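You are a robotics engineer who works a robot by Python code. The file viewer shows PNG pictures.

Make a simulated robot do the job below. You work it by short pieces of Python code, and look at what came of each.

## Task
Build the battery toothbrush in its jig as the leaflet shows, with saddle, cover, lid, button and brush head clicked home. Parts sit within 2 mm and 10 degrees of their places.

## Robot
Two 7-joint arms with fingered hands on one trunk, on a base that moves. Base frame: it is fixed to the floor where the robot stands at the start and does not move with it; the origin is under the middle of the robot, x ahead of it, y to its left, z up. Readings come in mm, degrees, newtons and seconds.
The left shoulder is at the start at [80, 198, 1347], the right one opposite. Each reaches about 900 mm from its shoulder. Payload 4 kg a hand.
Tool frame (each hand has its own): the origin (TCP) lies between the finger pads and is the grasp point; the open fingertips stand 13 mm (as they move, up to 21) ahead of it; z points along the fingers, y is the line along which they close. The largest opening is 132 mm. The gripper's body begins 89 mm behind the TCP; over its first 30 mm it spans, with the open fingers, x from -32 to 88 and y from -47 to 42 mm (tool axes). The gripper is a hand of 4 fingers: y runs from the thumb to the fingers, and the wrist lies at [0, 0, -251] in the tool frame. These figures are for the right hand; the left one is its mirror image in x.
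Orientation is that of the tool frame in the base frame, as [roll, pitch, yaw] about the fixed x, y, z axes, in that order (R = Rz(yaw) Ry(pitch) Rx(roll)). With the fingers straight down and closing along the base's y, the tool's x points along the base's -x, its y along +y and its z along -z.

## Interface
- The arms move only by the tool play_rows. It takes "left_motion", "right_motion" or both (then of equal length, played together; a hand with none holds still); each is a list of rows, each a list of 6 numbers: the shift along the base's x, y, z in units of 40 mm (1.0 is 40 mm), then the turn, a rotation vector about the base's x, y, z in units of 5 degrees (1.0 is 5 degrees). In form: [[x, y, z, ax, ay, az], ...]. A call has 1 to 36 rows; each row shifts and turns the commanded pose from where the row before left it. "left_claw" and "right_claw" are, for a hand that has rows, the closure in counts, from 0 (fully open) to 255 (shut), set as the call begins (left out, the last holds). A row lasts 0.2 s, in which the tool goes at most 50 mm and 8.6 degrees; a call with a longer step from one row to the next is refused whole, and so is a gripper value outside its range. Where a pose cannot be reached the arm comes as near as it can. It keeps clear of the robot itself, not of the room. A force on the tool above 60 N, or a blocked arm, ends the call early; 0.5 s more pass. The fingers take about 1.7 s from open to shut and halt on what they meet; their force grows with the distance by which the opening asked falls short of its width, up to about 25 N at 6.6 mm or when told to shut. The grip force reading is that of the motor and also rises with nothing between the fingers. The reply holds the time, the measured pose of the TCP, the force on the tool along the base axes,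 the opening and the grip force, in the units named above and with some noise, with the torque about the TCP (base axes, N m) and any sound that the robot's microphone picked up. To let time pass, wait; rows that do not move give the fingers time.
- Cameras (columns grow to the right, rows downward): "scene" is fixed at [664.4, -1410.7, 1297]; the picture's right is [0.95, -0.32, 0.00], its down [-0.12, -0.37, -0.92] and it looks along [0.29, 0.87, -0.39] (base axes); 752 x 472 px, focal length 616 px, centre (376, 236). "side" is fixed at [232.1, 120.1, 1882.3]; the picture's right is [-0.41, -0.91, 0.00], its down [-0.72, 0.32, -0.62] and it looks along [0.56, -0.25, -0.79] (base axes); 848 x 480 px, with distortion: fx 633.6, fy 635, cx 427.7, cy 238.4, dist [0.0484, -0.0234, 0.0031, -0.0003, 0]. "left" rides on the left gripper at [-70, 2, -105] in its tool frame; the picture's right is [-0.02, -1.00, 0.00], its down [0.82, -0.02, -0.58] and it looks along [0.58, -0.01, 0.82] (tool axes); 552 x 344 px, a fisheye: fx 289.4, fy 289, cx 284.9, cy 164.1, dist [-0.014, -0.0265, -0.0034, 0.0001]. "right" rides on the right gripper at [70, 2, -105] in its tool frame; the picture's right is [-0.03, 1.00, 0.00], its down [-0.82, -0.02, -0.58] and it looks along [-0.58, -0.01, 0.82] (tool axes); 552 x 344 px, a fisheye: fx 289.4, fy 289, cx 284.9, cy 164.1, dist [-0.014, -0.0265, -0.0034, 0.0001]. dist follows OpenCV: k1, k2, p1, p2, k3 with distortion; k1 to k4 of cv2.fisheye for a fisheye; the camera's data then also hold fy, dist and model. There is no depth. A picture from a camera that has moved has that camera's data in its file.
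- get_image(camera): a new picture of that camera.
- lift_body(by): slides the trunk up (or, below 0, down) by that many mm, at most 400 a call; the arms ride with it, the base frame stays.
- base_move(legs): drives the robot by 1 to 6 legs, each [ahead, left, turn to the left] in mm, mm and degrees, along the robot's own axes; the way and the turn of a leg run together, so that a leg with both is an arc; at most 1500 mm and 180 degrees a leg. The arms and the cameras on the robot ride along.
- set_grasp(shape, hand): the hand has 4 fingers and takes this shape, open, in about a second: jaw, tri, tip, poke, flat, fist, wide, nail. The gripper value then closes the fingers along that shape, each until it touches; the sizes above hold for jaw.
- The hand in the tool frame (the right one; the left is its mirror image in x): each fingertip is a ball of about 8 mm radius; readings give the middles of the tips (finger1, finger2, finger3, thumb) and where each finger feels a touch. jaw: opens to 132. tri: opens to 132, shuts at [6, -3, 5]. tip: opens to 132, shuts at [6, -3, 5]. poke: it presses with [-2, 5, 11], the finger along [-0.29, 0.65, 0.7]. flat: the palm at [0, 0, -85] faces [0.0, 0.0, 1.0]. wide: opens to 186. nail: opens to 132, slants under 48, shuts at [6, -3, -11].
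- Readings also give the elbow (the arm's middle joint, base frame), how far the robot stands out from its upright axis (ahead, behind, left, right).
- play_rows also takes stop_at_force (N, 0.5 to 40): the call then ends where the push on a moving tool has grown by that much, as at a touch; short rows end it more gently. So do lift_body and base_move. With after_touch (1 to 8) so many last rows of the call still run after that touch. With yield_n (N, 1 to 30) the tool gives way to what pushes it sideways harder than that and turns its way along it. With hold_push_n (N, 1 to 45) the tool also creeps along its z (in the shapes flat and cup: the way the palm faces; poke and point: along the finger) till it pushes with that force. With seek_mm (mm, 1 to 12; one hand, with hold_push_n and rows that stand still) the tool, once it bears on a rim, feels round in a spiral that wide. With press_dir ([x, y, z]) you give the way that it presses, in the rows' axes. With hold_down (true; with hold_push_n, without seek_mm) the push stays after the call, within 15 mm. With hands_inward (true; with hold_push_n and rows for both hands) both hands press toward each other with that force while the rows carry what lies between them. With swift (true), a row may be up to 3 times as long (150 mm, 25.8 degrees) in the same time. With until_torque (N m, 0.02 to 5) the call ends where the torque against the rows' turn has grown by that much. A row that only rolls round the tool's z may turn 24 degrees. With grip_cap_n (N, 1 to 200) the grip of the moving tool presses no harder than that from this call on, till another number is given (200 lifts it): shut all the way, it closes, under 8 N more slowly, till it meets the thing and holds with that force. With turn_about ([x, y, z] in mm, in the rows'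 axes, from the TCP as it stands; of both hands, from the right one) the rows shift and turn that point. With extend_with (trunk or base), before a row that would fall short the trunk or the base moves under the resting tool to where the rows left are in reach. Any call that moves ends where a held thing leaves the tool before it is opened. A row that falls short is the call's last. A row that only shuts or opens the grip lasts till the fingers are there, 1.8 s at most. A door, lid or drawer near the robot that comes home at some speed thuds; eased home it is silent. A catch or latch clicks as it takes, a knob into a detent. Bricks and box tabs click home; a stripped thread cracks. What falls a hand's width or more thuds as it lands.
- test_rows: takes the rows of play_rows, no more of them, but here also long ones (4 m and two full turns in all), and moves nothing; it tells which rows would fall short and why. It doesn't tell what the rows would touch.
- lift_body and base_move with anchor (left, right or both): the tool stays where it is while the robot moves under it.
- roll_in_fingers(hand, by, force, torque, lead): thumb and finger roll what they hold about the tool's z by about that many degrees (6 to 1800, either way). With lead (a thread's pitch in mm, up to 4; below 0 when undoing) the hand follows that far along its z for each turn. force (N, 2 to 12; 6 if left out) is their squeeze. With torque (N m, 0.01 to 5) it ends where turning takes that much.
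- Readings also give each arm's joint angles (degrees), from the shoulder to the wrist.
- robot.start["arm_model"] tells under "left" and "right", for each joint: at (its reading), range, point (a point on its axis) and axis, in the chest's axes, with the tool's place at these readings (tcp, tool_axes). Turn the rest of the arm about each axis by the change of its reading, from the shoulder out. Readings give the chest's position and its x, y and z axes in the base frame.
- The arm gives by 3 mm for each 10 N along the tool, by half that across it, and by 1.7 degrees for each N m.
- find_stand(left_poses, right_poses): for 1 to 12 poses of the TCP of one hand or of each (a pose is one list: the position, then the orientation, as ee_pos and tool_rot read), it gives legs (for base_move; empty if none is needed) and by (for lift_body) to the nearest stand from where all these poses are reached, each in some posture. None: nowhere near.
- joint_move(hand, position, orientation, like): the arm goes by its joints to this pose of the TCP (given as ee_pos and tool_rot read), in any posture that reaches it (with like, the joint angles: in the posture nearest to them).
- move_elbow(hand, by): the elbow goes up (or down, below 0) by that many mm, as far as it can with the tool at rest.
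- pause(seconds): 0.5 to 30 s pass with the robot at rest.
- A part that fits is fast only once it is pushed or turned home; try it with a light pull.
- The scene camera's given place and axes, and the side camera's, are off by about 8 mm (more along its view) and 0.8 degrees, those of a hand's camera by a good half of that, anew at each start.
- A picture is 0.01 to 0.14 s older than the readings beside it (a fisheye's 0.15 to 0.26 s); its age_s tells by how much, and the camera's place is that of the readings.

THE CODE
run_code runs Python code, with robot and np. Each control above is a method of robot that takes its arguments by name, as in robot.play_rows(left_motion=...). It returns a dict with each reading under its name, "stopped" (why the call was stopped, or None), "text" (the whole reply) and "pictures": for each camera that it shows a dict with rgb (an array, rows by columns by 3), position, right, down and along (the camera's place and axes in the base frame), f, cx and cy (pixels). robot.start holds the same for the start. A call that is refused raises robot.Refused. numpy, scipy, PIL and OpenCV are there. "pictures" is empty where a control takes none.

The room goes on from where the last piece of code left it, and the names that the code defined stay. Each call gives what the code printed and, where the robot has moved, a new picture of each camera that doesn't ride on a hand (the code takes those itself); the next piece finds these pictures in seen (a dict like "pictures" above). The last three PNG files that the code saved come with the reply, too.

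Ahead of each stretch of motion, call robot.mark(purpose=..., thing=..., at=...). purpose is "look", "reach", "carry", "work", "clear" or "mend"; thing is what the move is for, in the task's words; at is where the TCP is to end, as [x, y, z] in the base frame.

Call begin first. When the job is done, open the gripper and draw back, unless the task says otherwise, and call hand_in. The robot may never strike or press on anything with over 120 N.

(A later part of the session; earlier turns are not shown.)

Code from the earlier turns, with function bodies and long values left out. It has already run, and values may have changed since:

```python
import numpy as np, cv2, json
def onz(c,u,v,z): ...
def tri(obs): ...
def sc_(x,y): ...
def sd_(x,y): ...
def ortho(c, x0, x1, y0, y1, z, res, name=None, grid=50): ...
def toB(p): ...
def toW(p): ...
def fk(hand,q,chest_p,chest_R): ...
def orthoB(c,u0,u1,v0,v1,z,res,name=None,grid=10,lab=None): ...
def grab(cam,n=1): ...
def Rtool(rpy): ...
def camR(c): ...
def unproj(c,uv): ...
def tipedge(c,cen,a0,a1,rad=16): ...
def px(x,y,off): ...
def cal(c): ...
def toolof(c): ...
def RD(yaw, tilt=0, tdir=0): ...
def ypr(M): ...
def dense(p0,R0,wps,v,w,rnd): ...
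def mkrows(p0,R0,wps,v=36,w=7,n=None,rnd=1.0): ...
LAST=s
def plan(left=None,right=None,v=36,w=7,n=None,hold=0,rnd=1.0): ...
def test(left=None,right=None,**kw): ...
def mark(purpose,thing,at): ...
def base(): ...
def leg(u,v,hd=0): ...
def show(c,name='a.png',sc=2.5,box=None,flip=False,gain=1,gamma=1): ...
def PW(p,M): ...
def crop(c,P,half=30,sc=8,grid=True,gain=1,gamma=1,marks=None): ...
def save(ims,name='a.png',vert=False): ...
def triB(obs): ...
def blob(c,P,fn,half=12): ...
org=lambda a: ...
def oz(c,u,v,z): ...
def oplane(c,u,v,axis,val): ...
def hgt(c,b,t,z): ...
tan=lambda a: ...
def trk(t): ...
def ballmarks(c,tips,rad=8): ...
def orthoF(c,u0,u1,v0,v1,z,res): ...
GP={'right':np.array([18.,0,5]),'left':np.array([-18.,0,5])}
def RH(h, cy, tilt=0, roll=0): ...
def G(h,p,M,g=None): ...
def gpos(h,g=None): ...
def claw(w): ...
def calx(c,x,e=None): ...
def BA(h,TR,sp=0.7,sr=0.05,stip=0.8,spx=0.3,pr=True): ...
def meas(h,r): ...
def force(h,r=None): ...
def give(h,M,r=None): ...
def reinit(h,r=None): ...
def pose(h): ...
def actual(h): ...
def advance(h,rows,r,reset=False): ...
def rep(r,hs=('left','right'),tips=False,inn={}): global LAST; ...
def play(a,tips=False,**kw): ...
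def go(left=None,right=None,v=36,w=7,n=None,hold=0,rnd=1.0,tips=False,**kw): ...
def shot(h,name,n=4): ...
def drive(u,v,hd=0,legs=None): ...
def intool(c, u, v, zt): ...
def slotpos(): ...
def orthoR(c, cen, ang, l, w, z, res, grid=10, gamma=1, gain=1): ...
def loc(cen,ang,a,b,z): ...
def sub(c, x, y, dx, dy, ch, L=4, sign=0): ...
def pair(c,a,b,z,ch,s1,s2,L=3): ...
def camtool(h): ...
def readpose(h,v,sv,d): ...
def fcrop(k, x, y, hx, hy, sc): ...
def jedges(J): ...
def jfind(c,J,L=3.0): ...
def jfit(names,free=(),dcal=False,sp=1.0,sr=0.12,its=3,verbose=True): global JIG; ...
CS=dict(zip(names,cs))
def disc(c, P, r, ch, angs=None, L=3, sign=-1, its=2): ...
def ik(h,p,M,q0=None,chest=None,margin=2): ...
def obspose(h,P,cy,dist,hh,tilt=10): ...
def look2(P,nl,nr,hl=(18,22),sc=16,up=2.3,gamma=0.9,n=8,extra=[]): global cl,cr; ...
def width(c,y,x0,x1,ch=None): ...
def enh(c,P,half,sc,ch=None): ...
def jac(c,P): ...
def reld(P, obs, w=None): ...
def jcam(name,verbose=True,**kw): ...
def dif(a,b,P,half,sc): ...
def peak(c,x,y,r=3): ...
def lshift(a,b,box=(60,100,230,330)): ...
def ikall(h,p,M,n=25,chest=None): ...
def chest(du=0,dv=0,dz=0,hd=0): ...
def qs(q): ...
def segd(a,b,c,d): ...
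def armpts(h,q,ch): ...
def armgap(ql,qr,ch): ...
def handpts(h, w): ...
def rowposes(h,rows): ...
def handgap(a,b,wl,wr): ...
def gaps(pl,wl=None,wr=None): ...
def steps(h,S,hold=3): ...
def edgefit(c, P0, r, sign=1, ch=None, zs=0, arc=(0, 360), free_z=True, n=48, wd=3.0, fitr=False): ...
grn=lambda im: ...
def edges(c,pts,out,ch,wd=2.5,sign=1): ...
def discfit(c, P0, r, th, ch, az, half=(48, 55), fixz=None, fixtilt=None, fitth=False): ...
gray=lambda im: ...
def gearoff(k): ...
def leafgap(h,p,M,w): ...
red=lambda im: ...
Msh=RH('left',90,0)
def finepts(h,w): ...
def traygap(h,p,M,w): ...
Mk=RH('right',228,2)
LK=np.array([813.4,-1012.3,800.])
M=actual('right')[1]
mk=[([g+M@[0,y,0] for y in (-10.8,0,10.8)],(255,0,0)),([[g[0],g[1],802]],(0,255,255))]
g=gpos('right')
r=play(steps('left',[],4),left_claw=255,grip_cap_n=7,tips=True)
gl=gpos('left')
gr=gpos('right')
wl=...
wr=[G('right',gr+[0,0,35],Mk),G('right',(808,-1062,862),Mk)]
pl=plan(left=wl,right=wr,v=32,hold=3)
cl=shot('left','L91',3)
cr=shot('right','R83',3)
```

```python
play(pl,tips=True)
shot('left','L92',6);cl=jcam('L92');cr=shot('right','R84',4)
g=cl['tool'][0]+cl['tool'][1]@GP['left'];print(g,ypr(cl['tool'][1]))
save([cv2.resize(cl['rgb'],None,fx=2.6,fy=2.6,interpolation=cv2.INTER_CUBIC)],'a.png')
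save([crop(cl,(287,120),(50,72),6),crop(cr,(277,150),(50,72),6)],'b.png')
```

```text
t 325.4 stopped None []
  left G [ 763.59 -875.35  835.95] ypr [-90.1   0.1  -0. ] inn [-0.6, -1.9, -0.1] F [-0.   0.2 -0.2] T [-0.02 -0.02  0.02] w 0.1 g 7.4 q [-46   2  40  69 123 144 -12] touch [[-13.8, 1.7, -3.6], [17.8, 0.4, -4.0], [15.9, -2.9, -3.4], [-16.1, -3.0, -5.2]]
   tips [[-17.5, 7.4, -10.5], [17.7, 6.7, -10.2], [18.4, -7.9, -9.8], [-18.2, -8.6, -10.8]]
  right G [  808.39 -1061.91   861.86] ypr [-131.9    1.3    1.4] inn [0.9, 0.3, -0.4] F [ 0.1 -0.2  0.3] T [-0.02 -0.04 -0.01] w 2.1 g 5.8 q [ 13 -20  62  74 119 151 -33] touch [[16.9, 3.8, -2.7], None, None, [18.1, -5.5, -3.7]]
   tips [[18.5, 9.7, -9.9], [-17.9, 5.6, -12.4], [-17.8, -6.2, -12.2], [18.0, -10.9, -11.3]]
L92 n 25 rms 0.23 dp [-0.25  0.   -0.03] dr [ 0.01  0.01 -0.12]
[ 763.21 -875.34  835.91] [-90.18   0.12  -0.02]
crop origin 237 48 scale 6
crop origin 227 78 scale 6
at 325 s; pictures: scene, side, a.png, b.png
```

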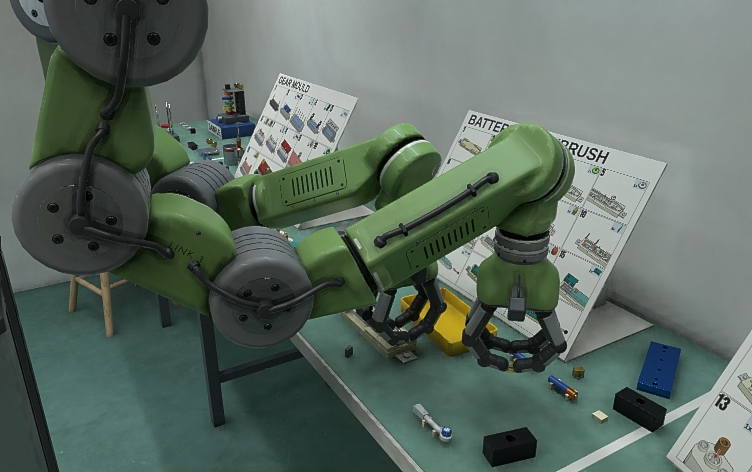

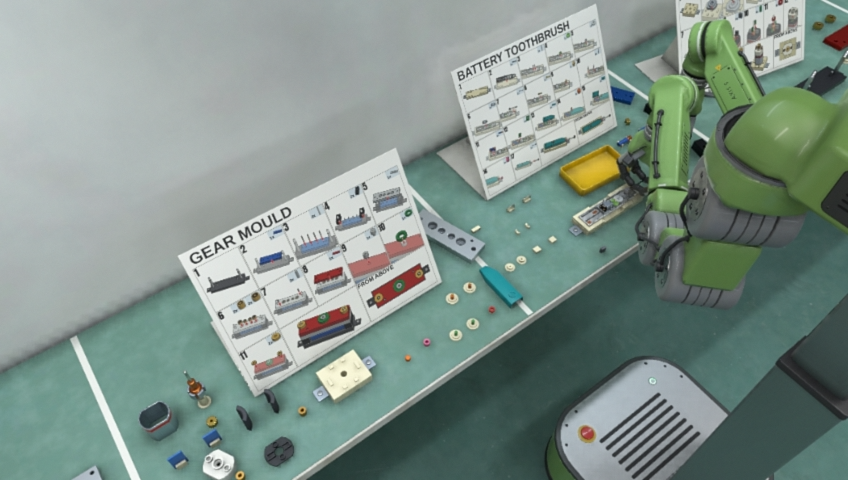

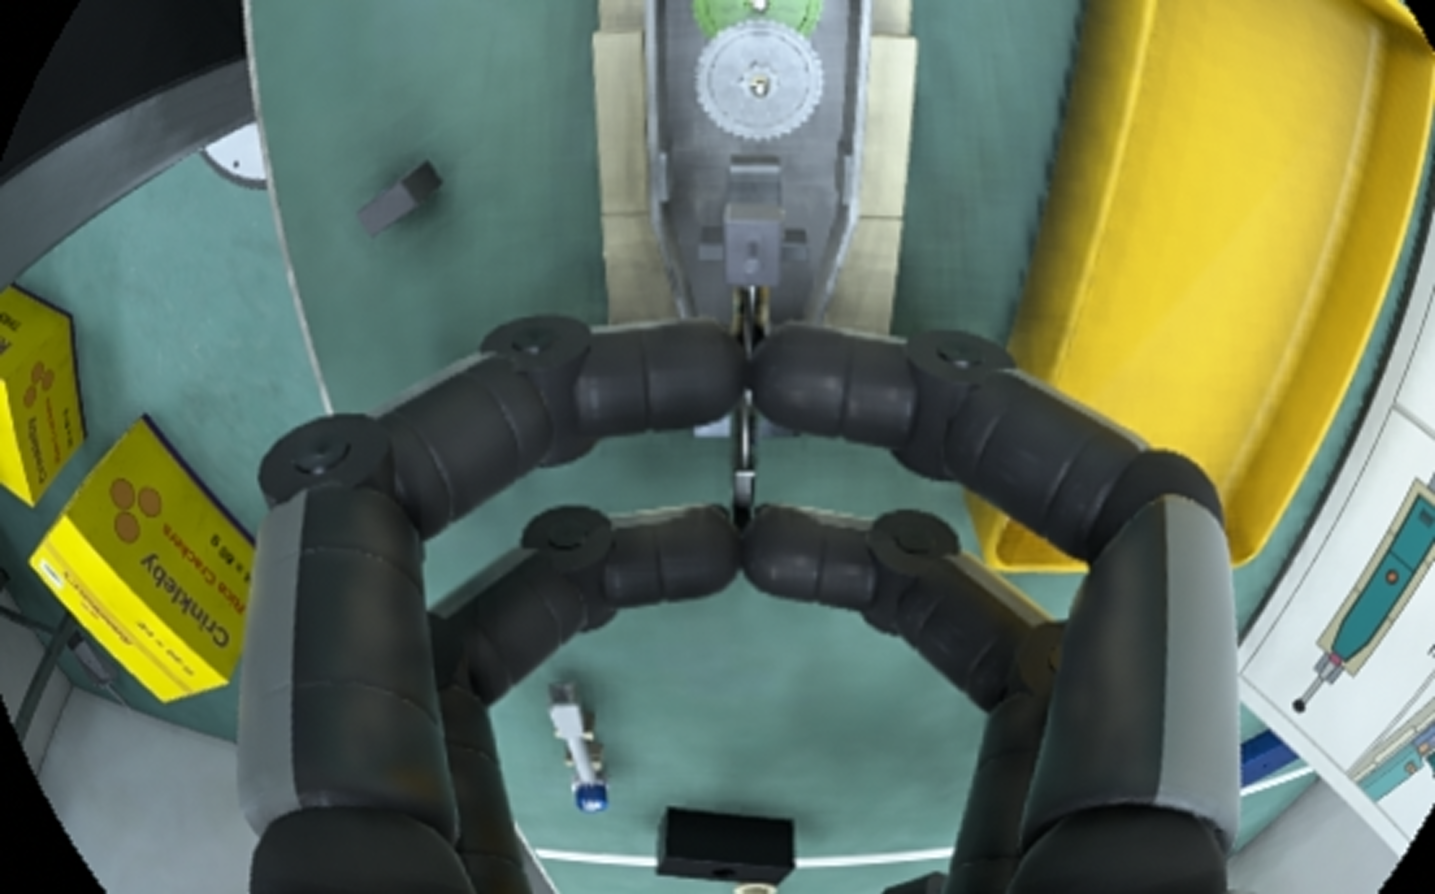

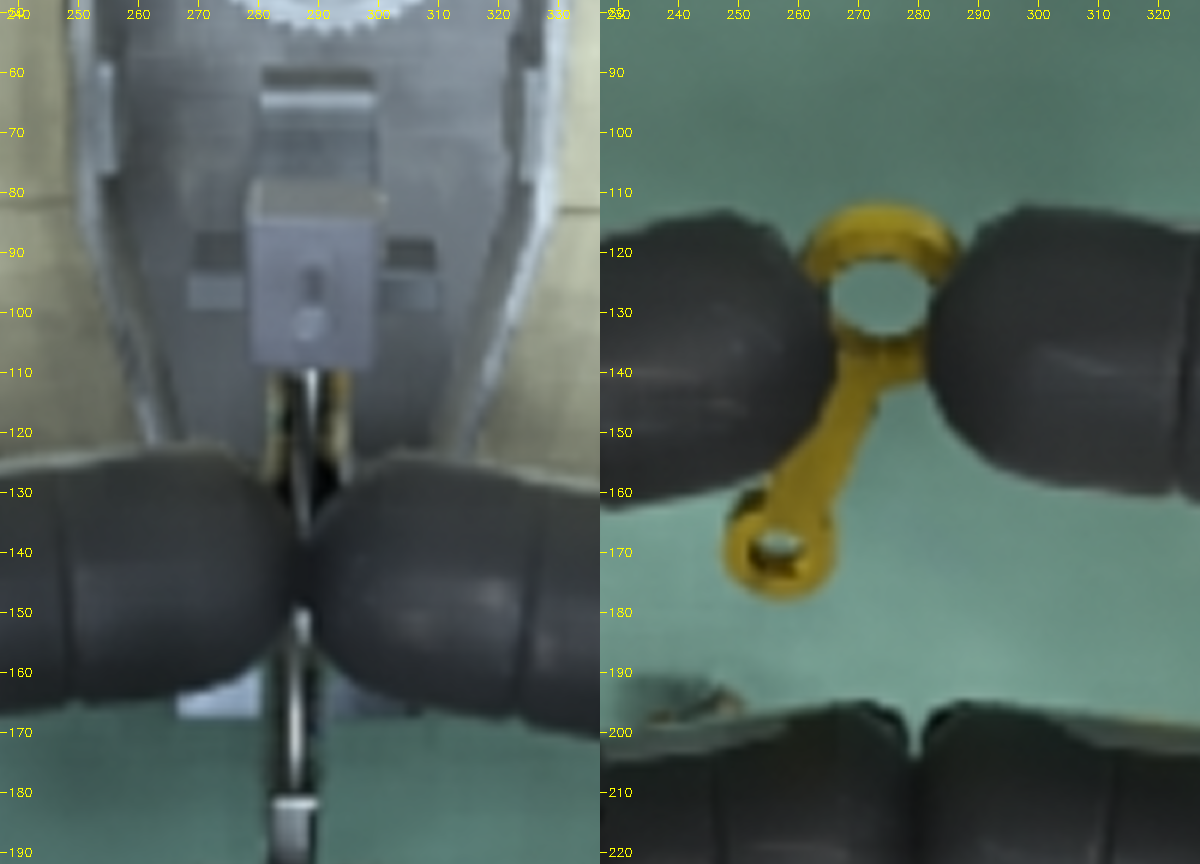

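```python
c=CS['L92']
ims=[orthoR(c,(764.6,-860),90,(-55,30),(-12,12),z,0.08,grid=5,gamma=0.9) for z in (836.6,840.2,827,822,818,814.5)]
save(ims,'a.png')
print(toB(c['position']))
```

```text
[ 762.18 -818.75  935.77]
at 325 s; pictures: a.png
```

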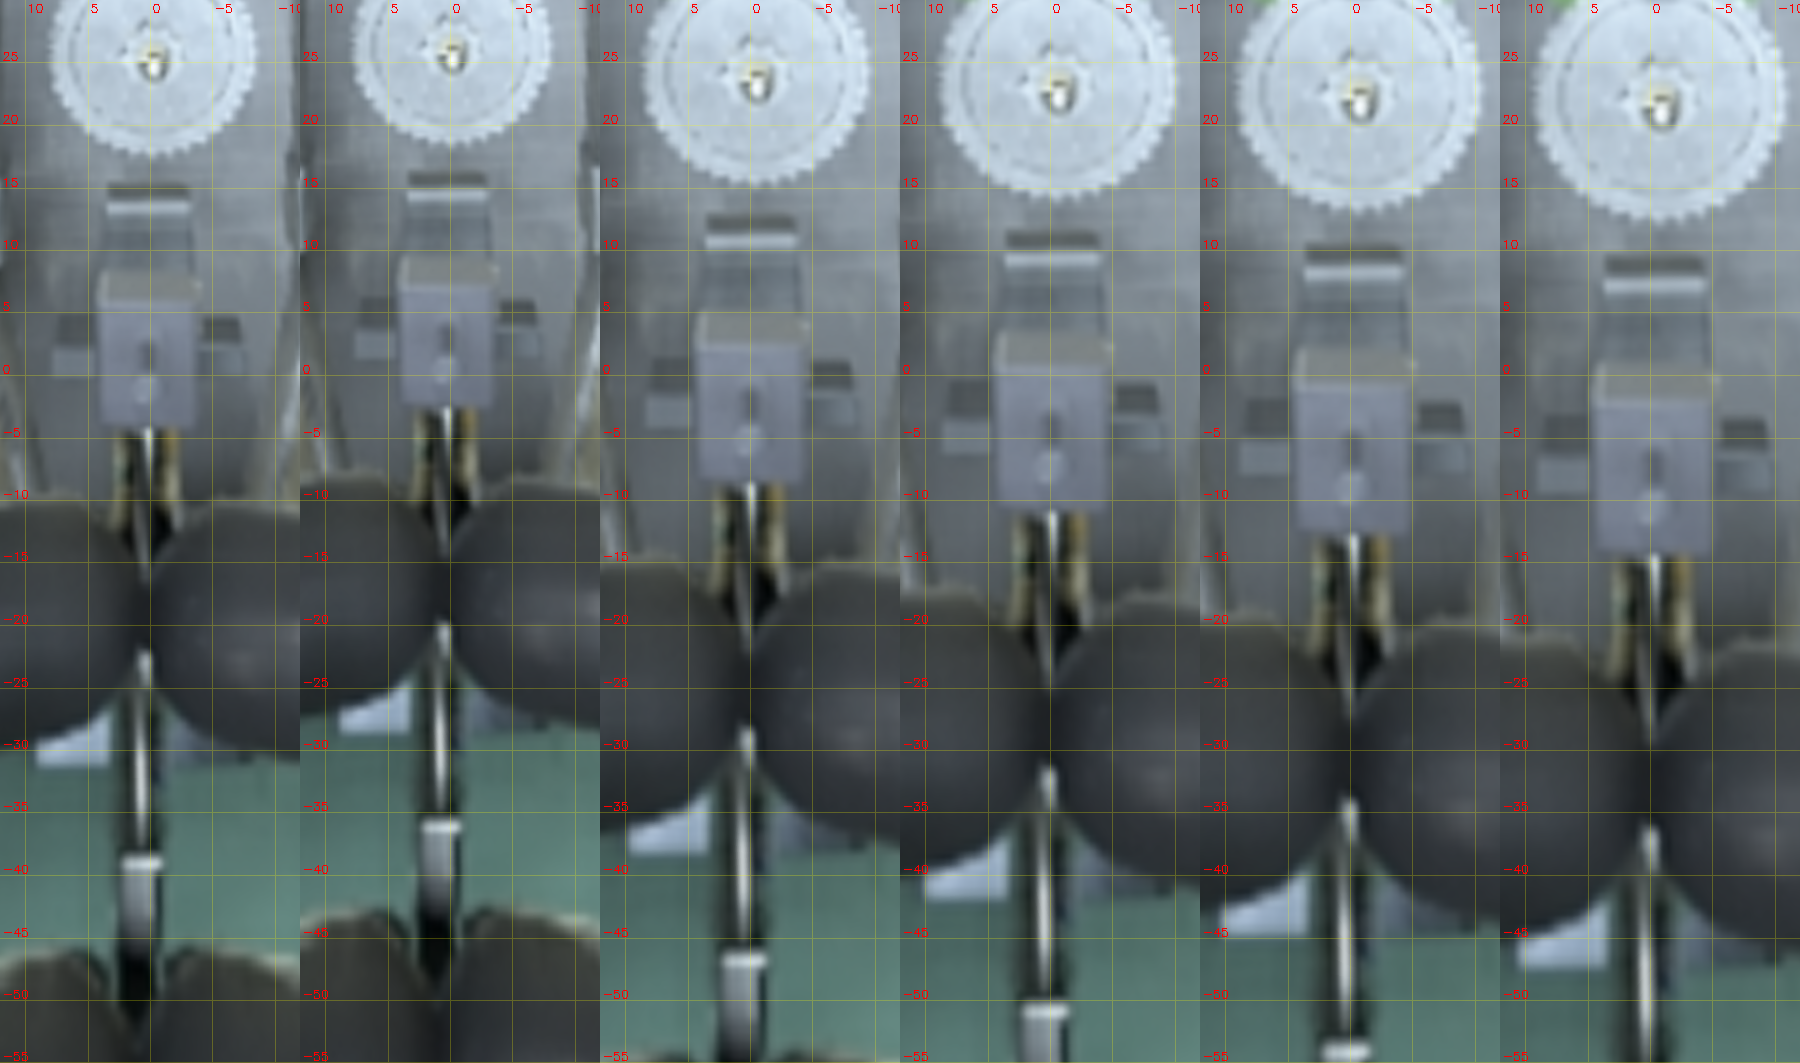

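```python
mark('carry','shaft',(764.2,-874.8,822))
play(steps('left',[[0.4,0.3,-4],[0.2,0.2,-4],[0,0,-2.2]],3))
shot('left','L93',6);c=jcam('L93')
g=c['tool'][0]+c['tool'][1]@GP['left'];print(g,ypr(c['tool'][1]))
ims=[orthoR(c,(764.6,-860),90,(-55,30),(-12,12),z,0.08,grid=5,gamma=0.9) for z in (g[2]+0.7,g[2]+4.3,822,814.5)]
save(ims,'a.png')
```

```text
t 326.7 stopped None []
  left G [ 764.19 -875.09  825.76] ypr [-90.1   0.2  -0. ] inn [0.0, -0.6, 0.0] F [-0.2 -0.1 -0.1] T [-0.03 -0.01 -0.01] w 0.1 g 7.2 q [-46   2  38  70 124 142 -10] touch [[-14.0, 1.5, -3.4], [17.7, 1.4, -4.3], [16.0, -3.0, -3.1], [-15.9, -2.5, -4.3]]
L93 n 24 rms 0.19 dp [ 0.11 -0.    1.25] dr [ 0.06 -0.   -0.18]
[ 764.13 -875.    826.95] [-90.24   0.17   0.03]
at 327 s; pictures: scene, side, a.png
```

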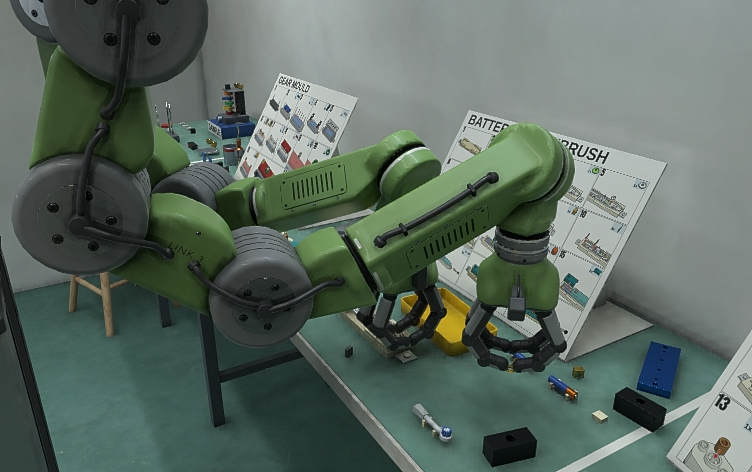

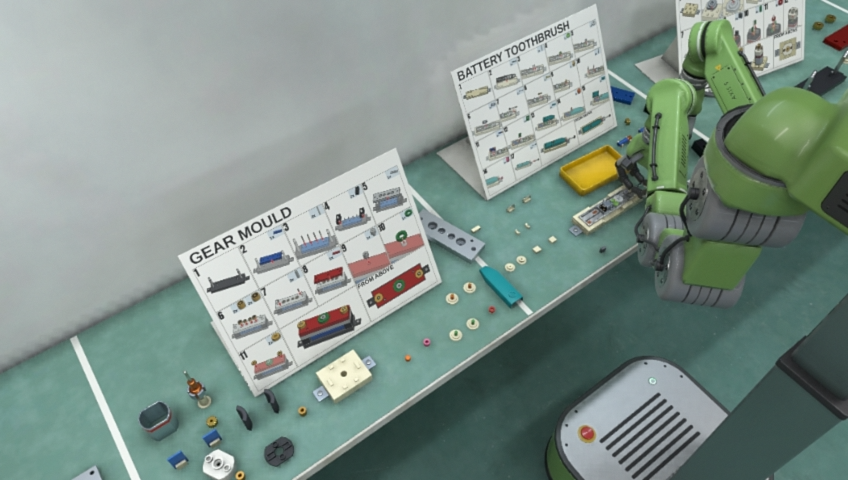

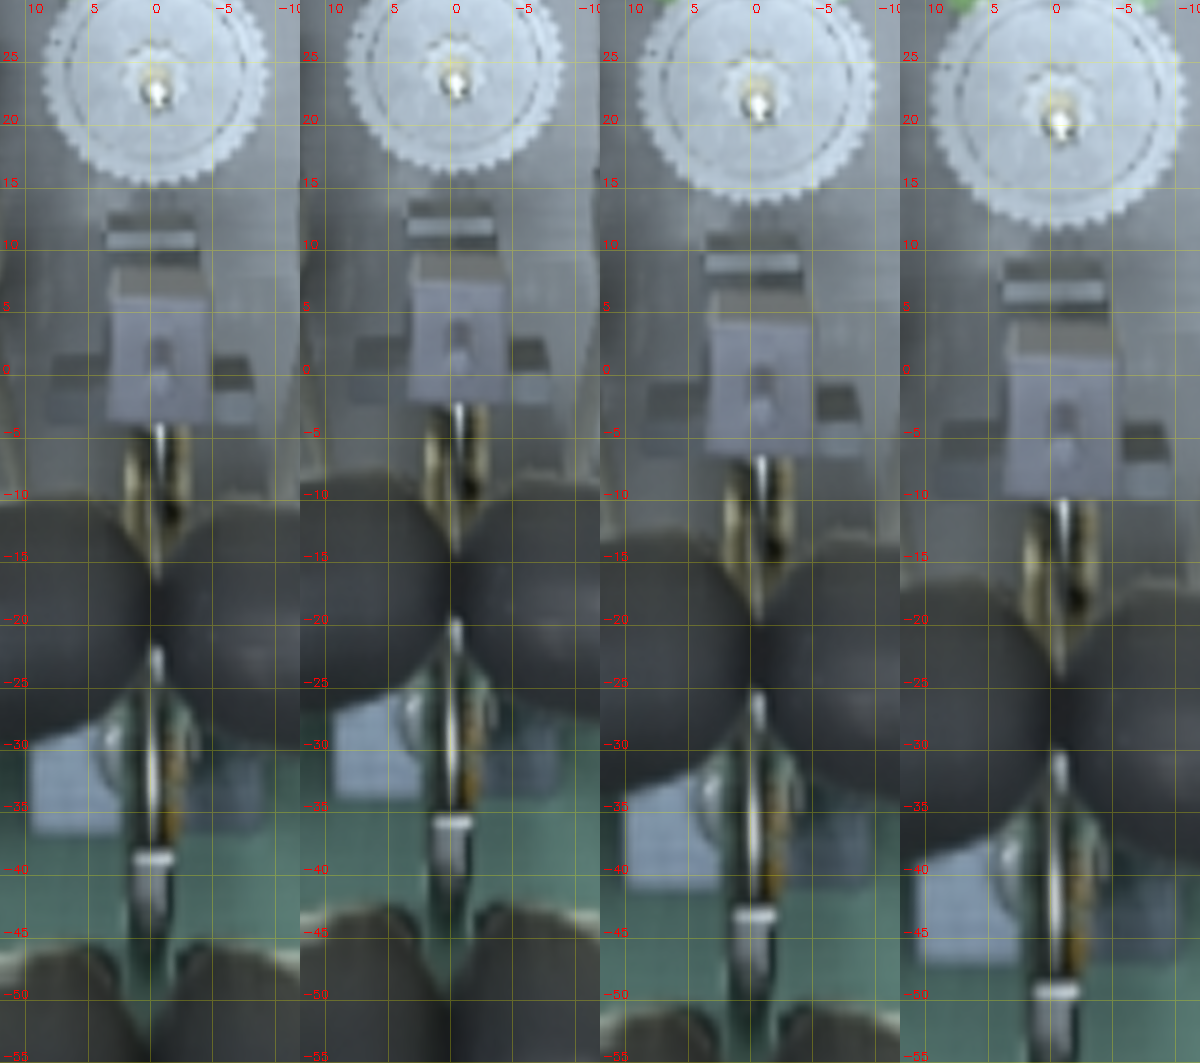

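```python
play(steps('left',[[-0.3,0.1,-1.5],[0,0,-1.0]]+[[0,0,-0.7]]*4,3),stop_at_force=1.5,tips=True)
shot('left','L94',6);c=jcam('L94')
g=c['tool'][0]+c['tool'][1]@GP['left'];print(g,ypr(c['tool'][1]))
ims=[orthoR(c,(764.6,-860),90,(-55,30),(-15,15),z,0.08,grid=5,gamma=0.9) for z in (g[2]+0.7,g[2]+4.3,814.5)]
save(ims,'a.png')
```

```text
t 328.2 stopped stopped in row 5 (left hand): the force on the tool changed by as much as was asked; the commanded pose now lies on the row's line, as far along as the tool got ["stopped in row 5 (left hand): the force on the tool changed by as much as was asked; the commanded pose now lies on the row's line, as far along as the tool got"]
  left G [ 764.69 -873.89  821.65] ypr [-90.2   0.2  -0. ] inn ([0.7, 1.1, 0.7], 'reset') F [ 0.3 -0.2  1.7] T [0.04 0.03 0.03] w 0.1 g 7.3 q [-46   2  37  70 125 141  -9] touch [[-14.5, 0.9, -3.9], [18.6, 0.5, -3.8], [16.1, -2.4, -2.8], [-16.3, -2.6, -4.7]]
   tips [[-17.5, 7.4, -10.5], [17.7, 6.7, -10.2], [18.4, -7.9, -9.8], [-18.2, -8.6, -10.8]]
L94 n 22 rms 0.24 dp [-0.55  0.01  0.78] dr [0.02 0.01 0.  ]
[ 764.12 -873.84  822.41] [-90.15   0.15   0.01]
at 328 s; pictures: scene, side, a.png
```

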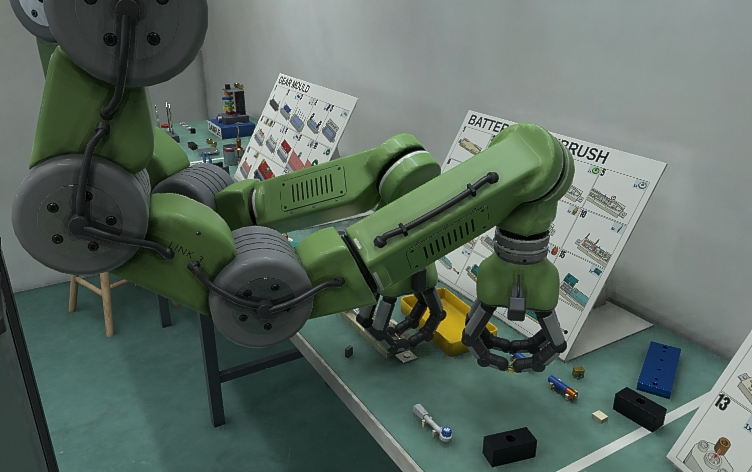

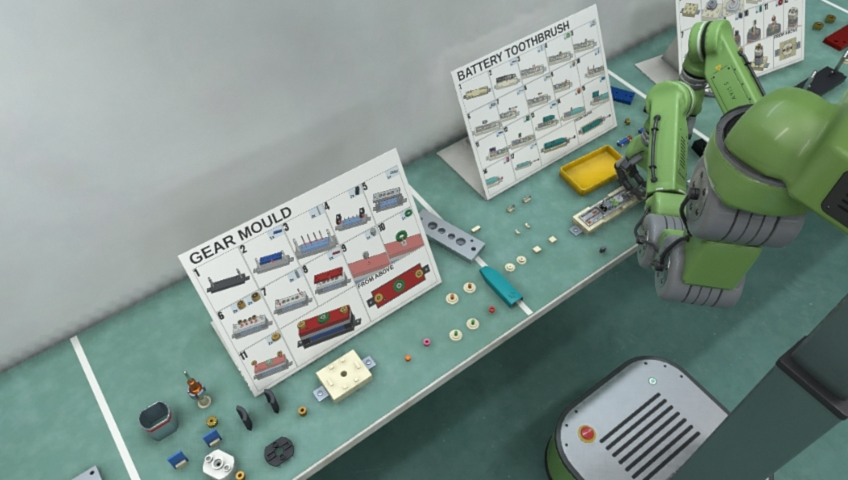

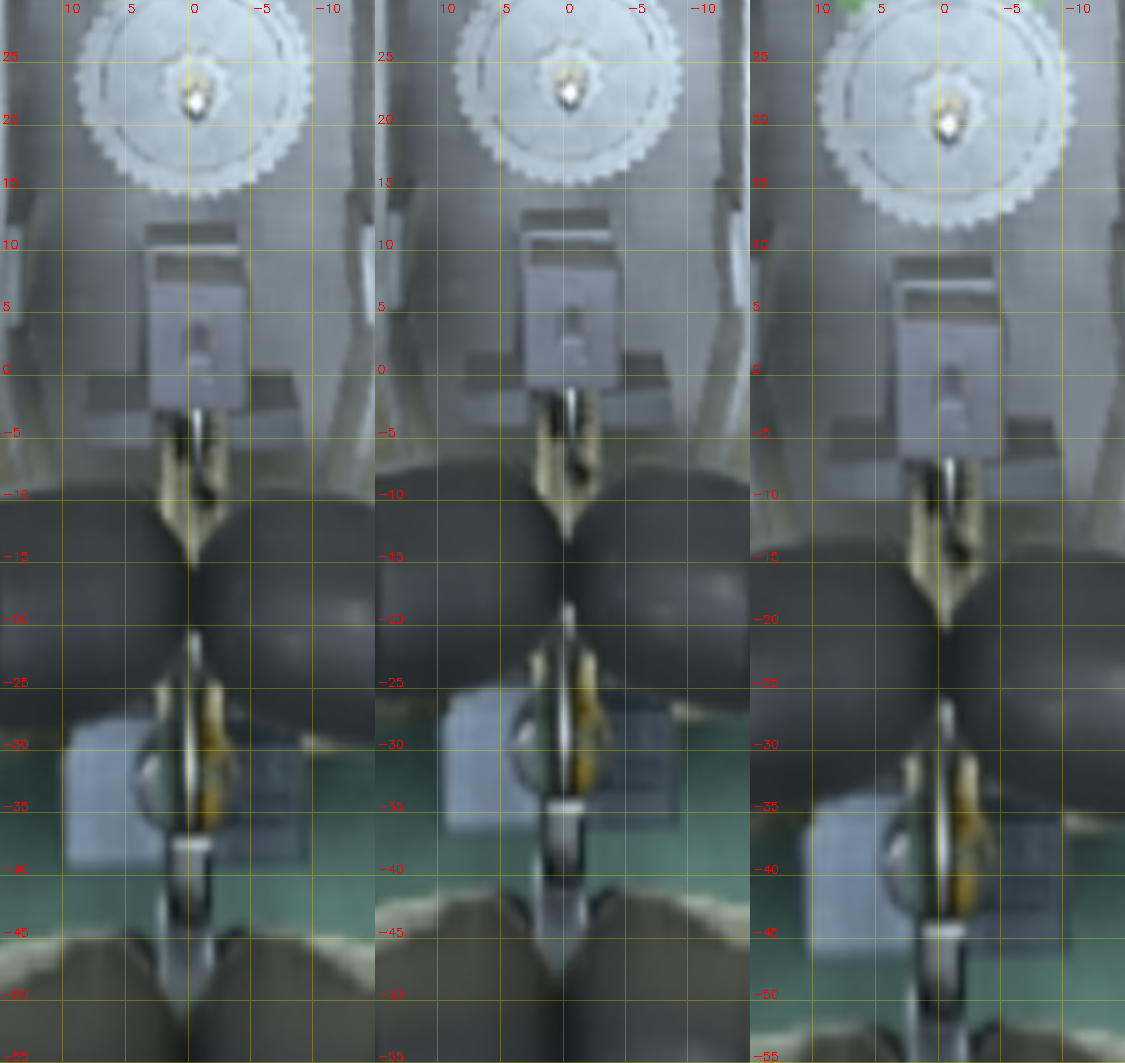

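```python
reinit('left',LAST)
play(steps('left',[[0,0,0.8],[-0.2,-0.9,0],[0,0,-0.6],[0,0,-0.5],[0,0,-0.5]],3),tips=True)
shot('left','L95',6);c=jcam('L95')
g=c['tool'][0]+c['tool'][1]@GP['left'];print(g,ypr(c['tool'][1]))
ims=[orthoR(c,(764.6,-860),90,(-55,30),(-15,15),z,0.08,grid=5,gamma=0.9) for z in (g[2]+0.7,g[2]+4.3,814.5)]
save(ims,'a.png')
```

```text
t 329.9 stopped None []
  left G [ 763.69 -874.57  821.47] ypr [-90.1   0.2  -0.1] inn [-1.4, 0.4, 2.1] F [0.1 0.1 0.3] T [0.04 0.   0.  ] w 0.1 g 7.3 q [-46   2  37  70 125 141  -9] touch [[-13.7, 1.7, -3.5], [18.2, 1.1, -4.0], [16.6, -2.8, -3.1], [-16.8, -3.5, -5.9]]
   tips [[-17.5, 7.4, -10.5], [17.7, 6.7, -10.2], [18.4, -7.9, -9.8], [-18.2, -8.6, -10.8]]
L95 n 25 rms 0.3 dp [-0.26  0.34  1.17] dr [ 0.08  0.02 -0.02]
[ 763.38 -874.08  822.55] [-90.16   0.16   0.03]
at 330 s; pictures: scene, side, a.png
```

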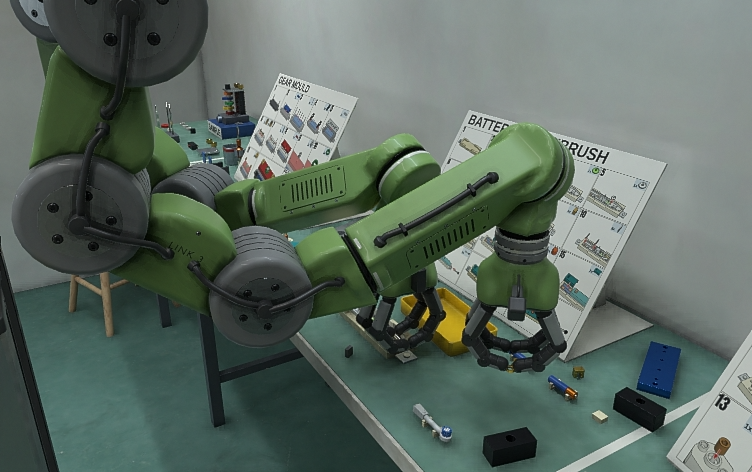

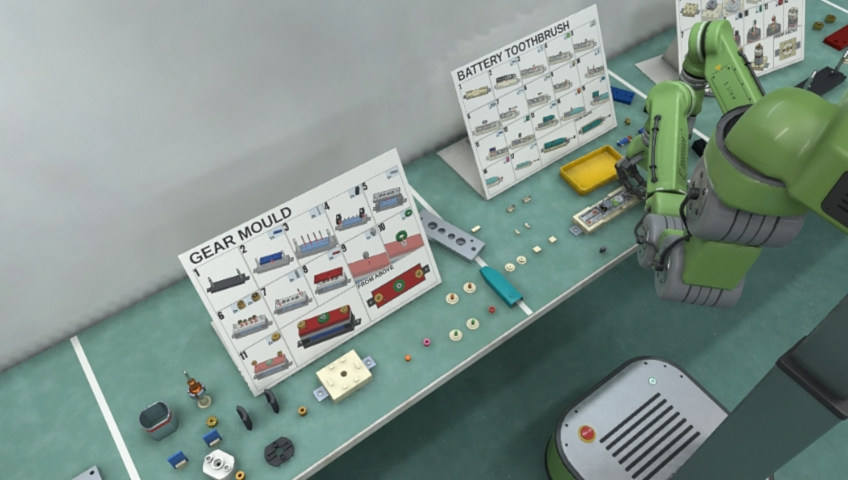

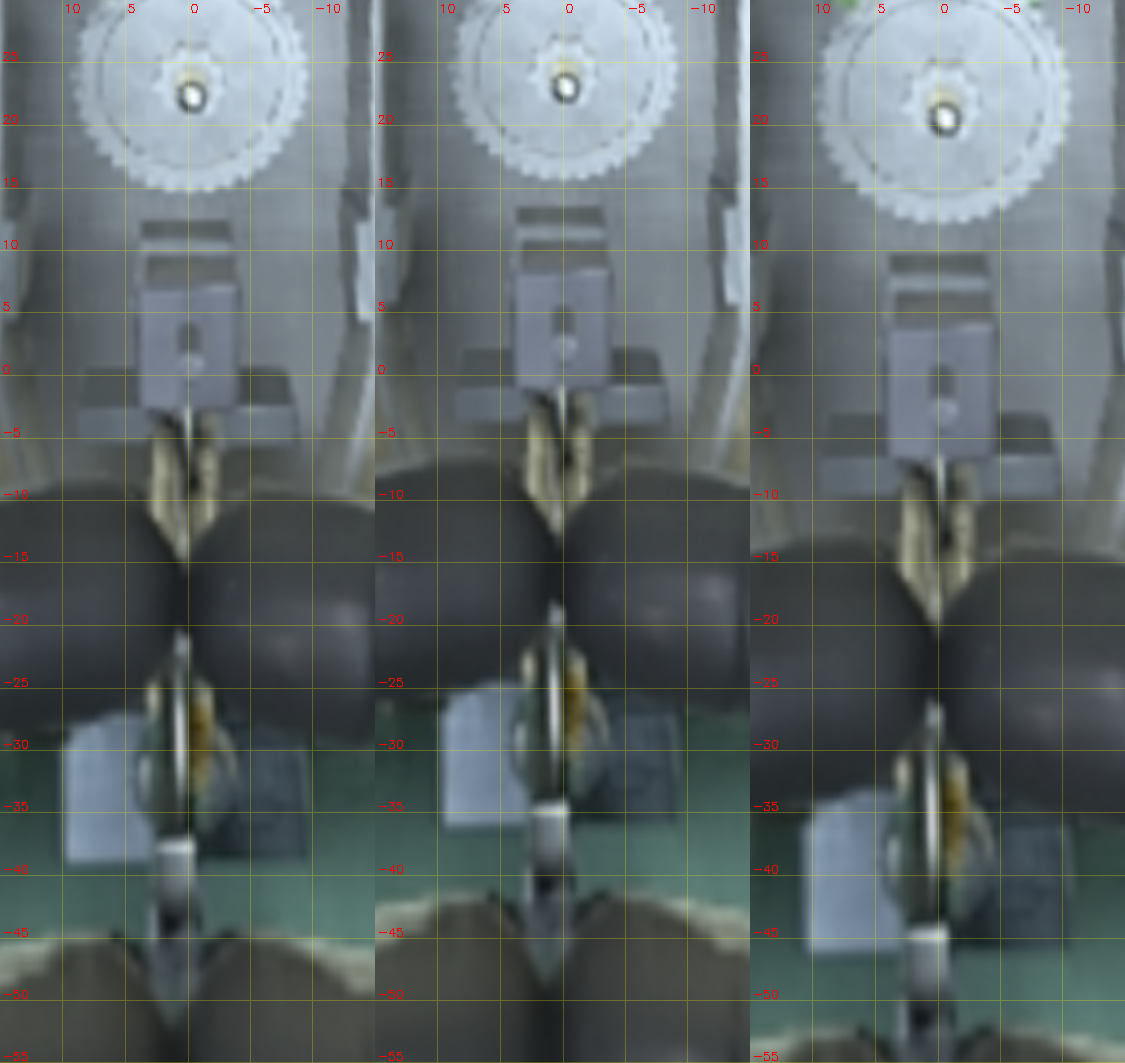

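```python
play(steps('left',[[0,-0.35,0],[0,0,-0.5],[0,0,-0.4]],3),tips=True)
shot('left','L96',6);c=jcam('L96')
g=c['tool'][0]+c['tool'][1]@GP['left'];print(g,ypr(c['tool'][1]))
ims=[orthoR(c,(764.6,-860),90,(-20,30),(-15,15),z,0.06,grid=5,gamma=0.9) for z in (g[2]+0.7,g[2]+4.3,814.5)]
save(ims,'a.png')
```

```text
t 331.2 stopped None []
  left G [ 763.66 -874.73  821.88] ypr [-90.1   0.2  -0.1] inn [-0.6, -0.1, 0.3] F [-0.2  1.3  4.4] T [ 0.05  0.01 -0.02] w 0.1 g 7.1 q [-46   3  37  70 125 141  -9] touch [[-13.7, 4.0, -4.1], [18.2, 0.2, -4.2], [15.8, -2.9, -3.4], [-17.2, -3.0, -5.0]]
   tips [[-17.5, 7.4, -10.5], [17.7, 6.7, -10.2], [18.4, -7.9, -9.8], [-18.2, -8.6, -10.8]]
L96 n 23 rms 0.25 dp [-0.19 -0.    0.57] dr [ 0.09  0.   -0.13]
[ 763.34 -874.58  822.36] [-90.27   0.17   0.03]
at 331 s; pictures: scene, side, a.png
```

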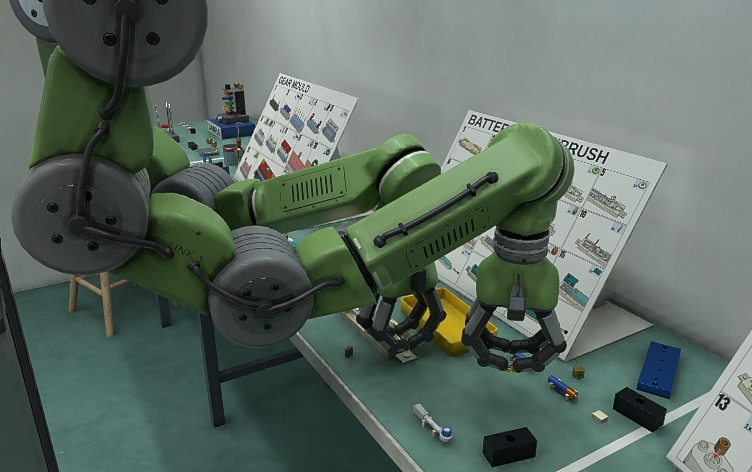

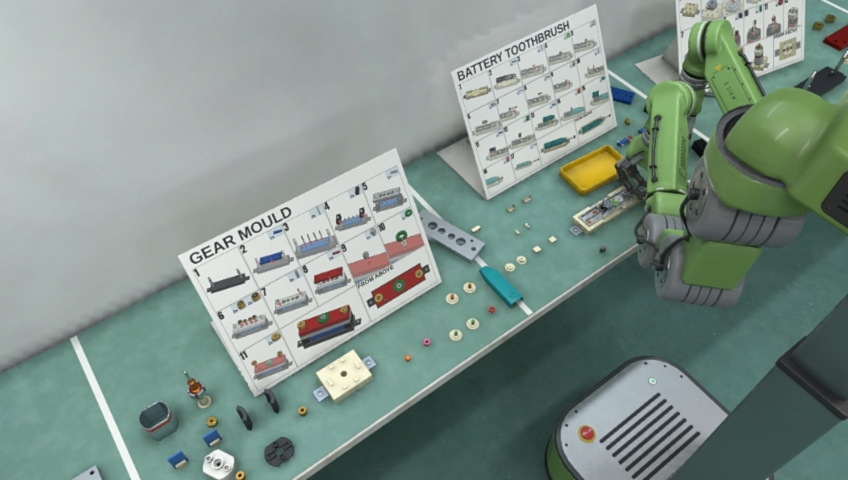

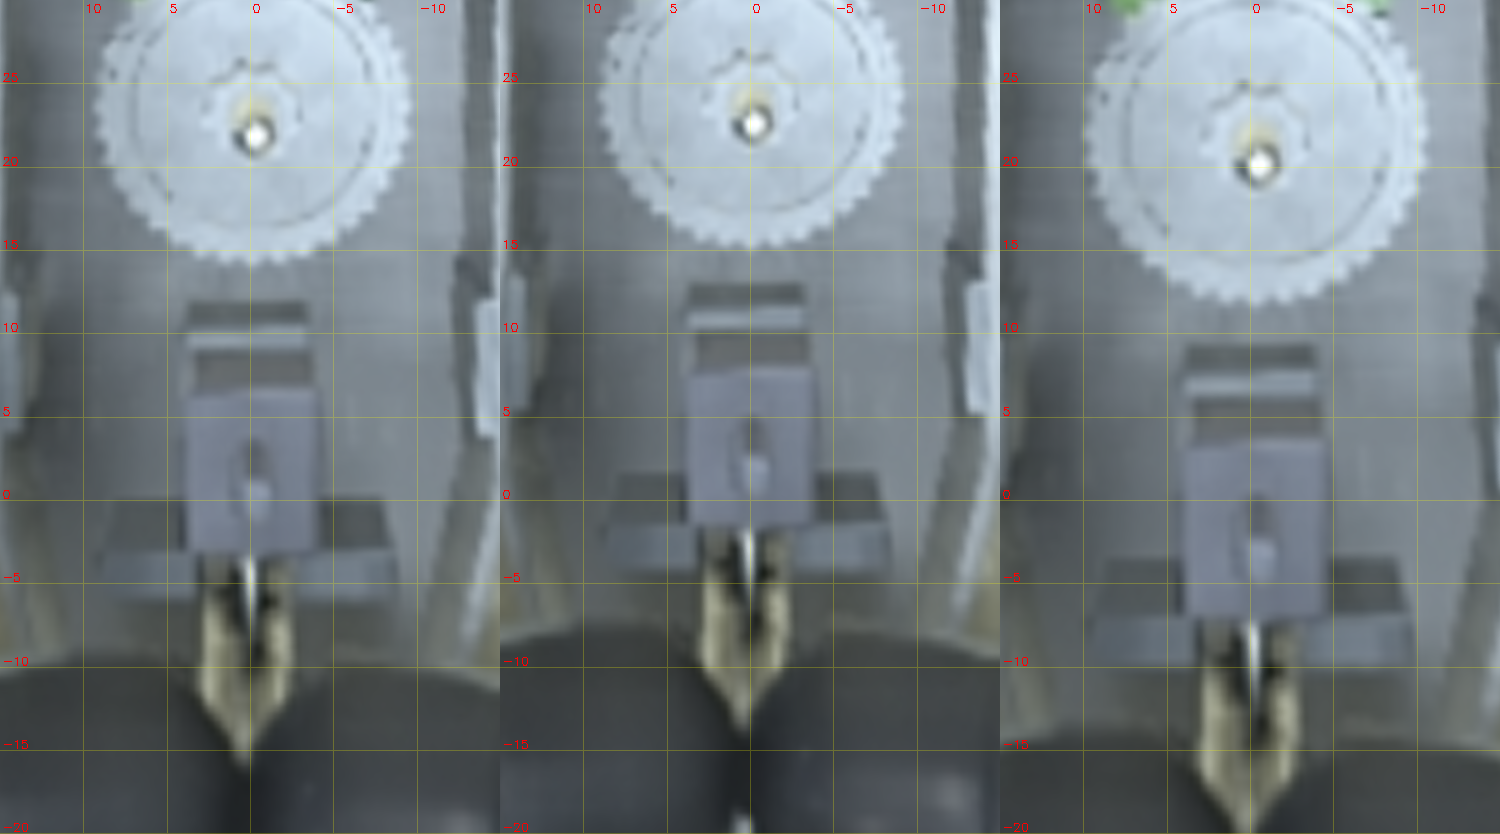

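```python
mark('clear','shaft',(763.7,-866,846))
play(steps('left',[[0,0,1.3]],0))
play(steps('left',[[0,0,0.5],[0,0,0.5]],0),left_claw=claw(7))
reinit('left',LAST)
go(left=[G('left',(763.7,-874.7,836),Msh),G('left',(763.7,-858,850),Msh)],v=9,hold=0)
play(steps('left',[[0,4,1]],3),left_claw=claw(14))
shot('left','L97',6);c=jcam('L97')
save([cv2.resize(c['rgb'],None,fx=2.6,fy=2.6,interpolation=cv2.INTER_CUBIC)],'b.png')
ims=[orthoR(c,(764.6,-860),90,(-55,35),(-15,15),z,0.09,grid=5,gamma=0.9) for z in (822,825.5,830.5)]
save(ims,'a.png')
```

```text
t 331.8 stopped None []
  left G [ 763.77 -874.89  822.35] ypr [-90.1   0.2  -0.1] inn [0.3, 0.2, -1.0] F [0.6 0.2 1.6] T [0.04 0.04 0.02] w 0.1 g 7.8 q [-46   3  37  70 125 141  -9] touch [[-13.9, 3.5, -4.0], [18.0, 1.4, -3.8], [16.8, -2.8, -3.1], [-16.9, -3.0, -5.3]]
t 333.1 stopped None []
  left G [ 763.66 -874.86  822.28] ypr [-90.1   0.1  -0.1] inn [-0.0, 0.2, -1.6] F [-0.8 -0.   0.1] T [ 0.02 -0.04  0.  ] w 7.0 g 0.2 q [-46   3  37  70 125 141  -9] touch None
t 334.8 stopped None []
  left G [ 763.53 -858.31  850.88] ypr [-90.    0.1  -0. ] inn [-0.3, -0.6, 1.7] F [ 1.   0.6 -0.6] T [ 0.03  0.   -0.01] w 6.9 g 0.0 q [-44  -2  46  70 119 149 -17] touch None
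t 335.9 stopped None []
  left G [ 763.56 -854.2   852.02] ypr [-90.1   0.1  -0.1] inn [0.1, 0.3, 0.4] F [0.1 0.2 0. ] T [0.02 0.01 0.04] w 14.3 g 0.1 q [-44  -3  47  70 118 150 -18] touch None
L97 n 28 rms 0.21 dp [0.48 0.84 1.49] dr [-0.08 -0.05 -0.03]
at 336 s; pictures: scene, side, b.png, a.png
```

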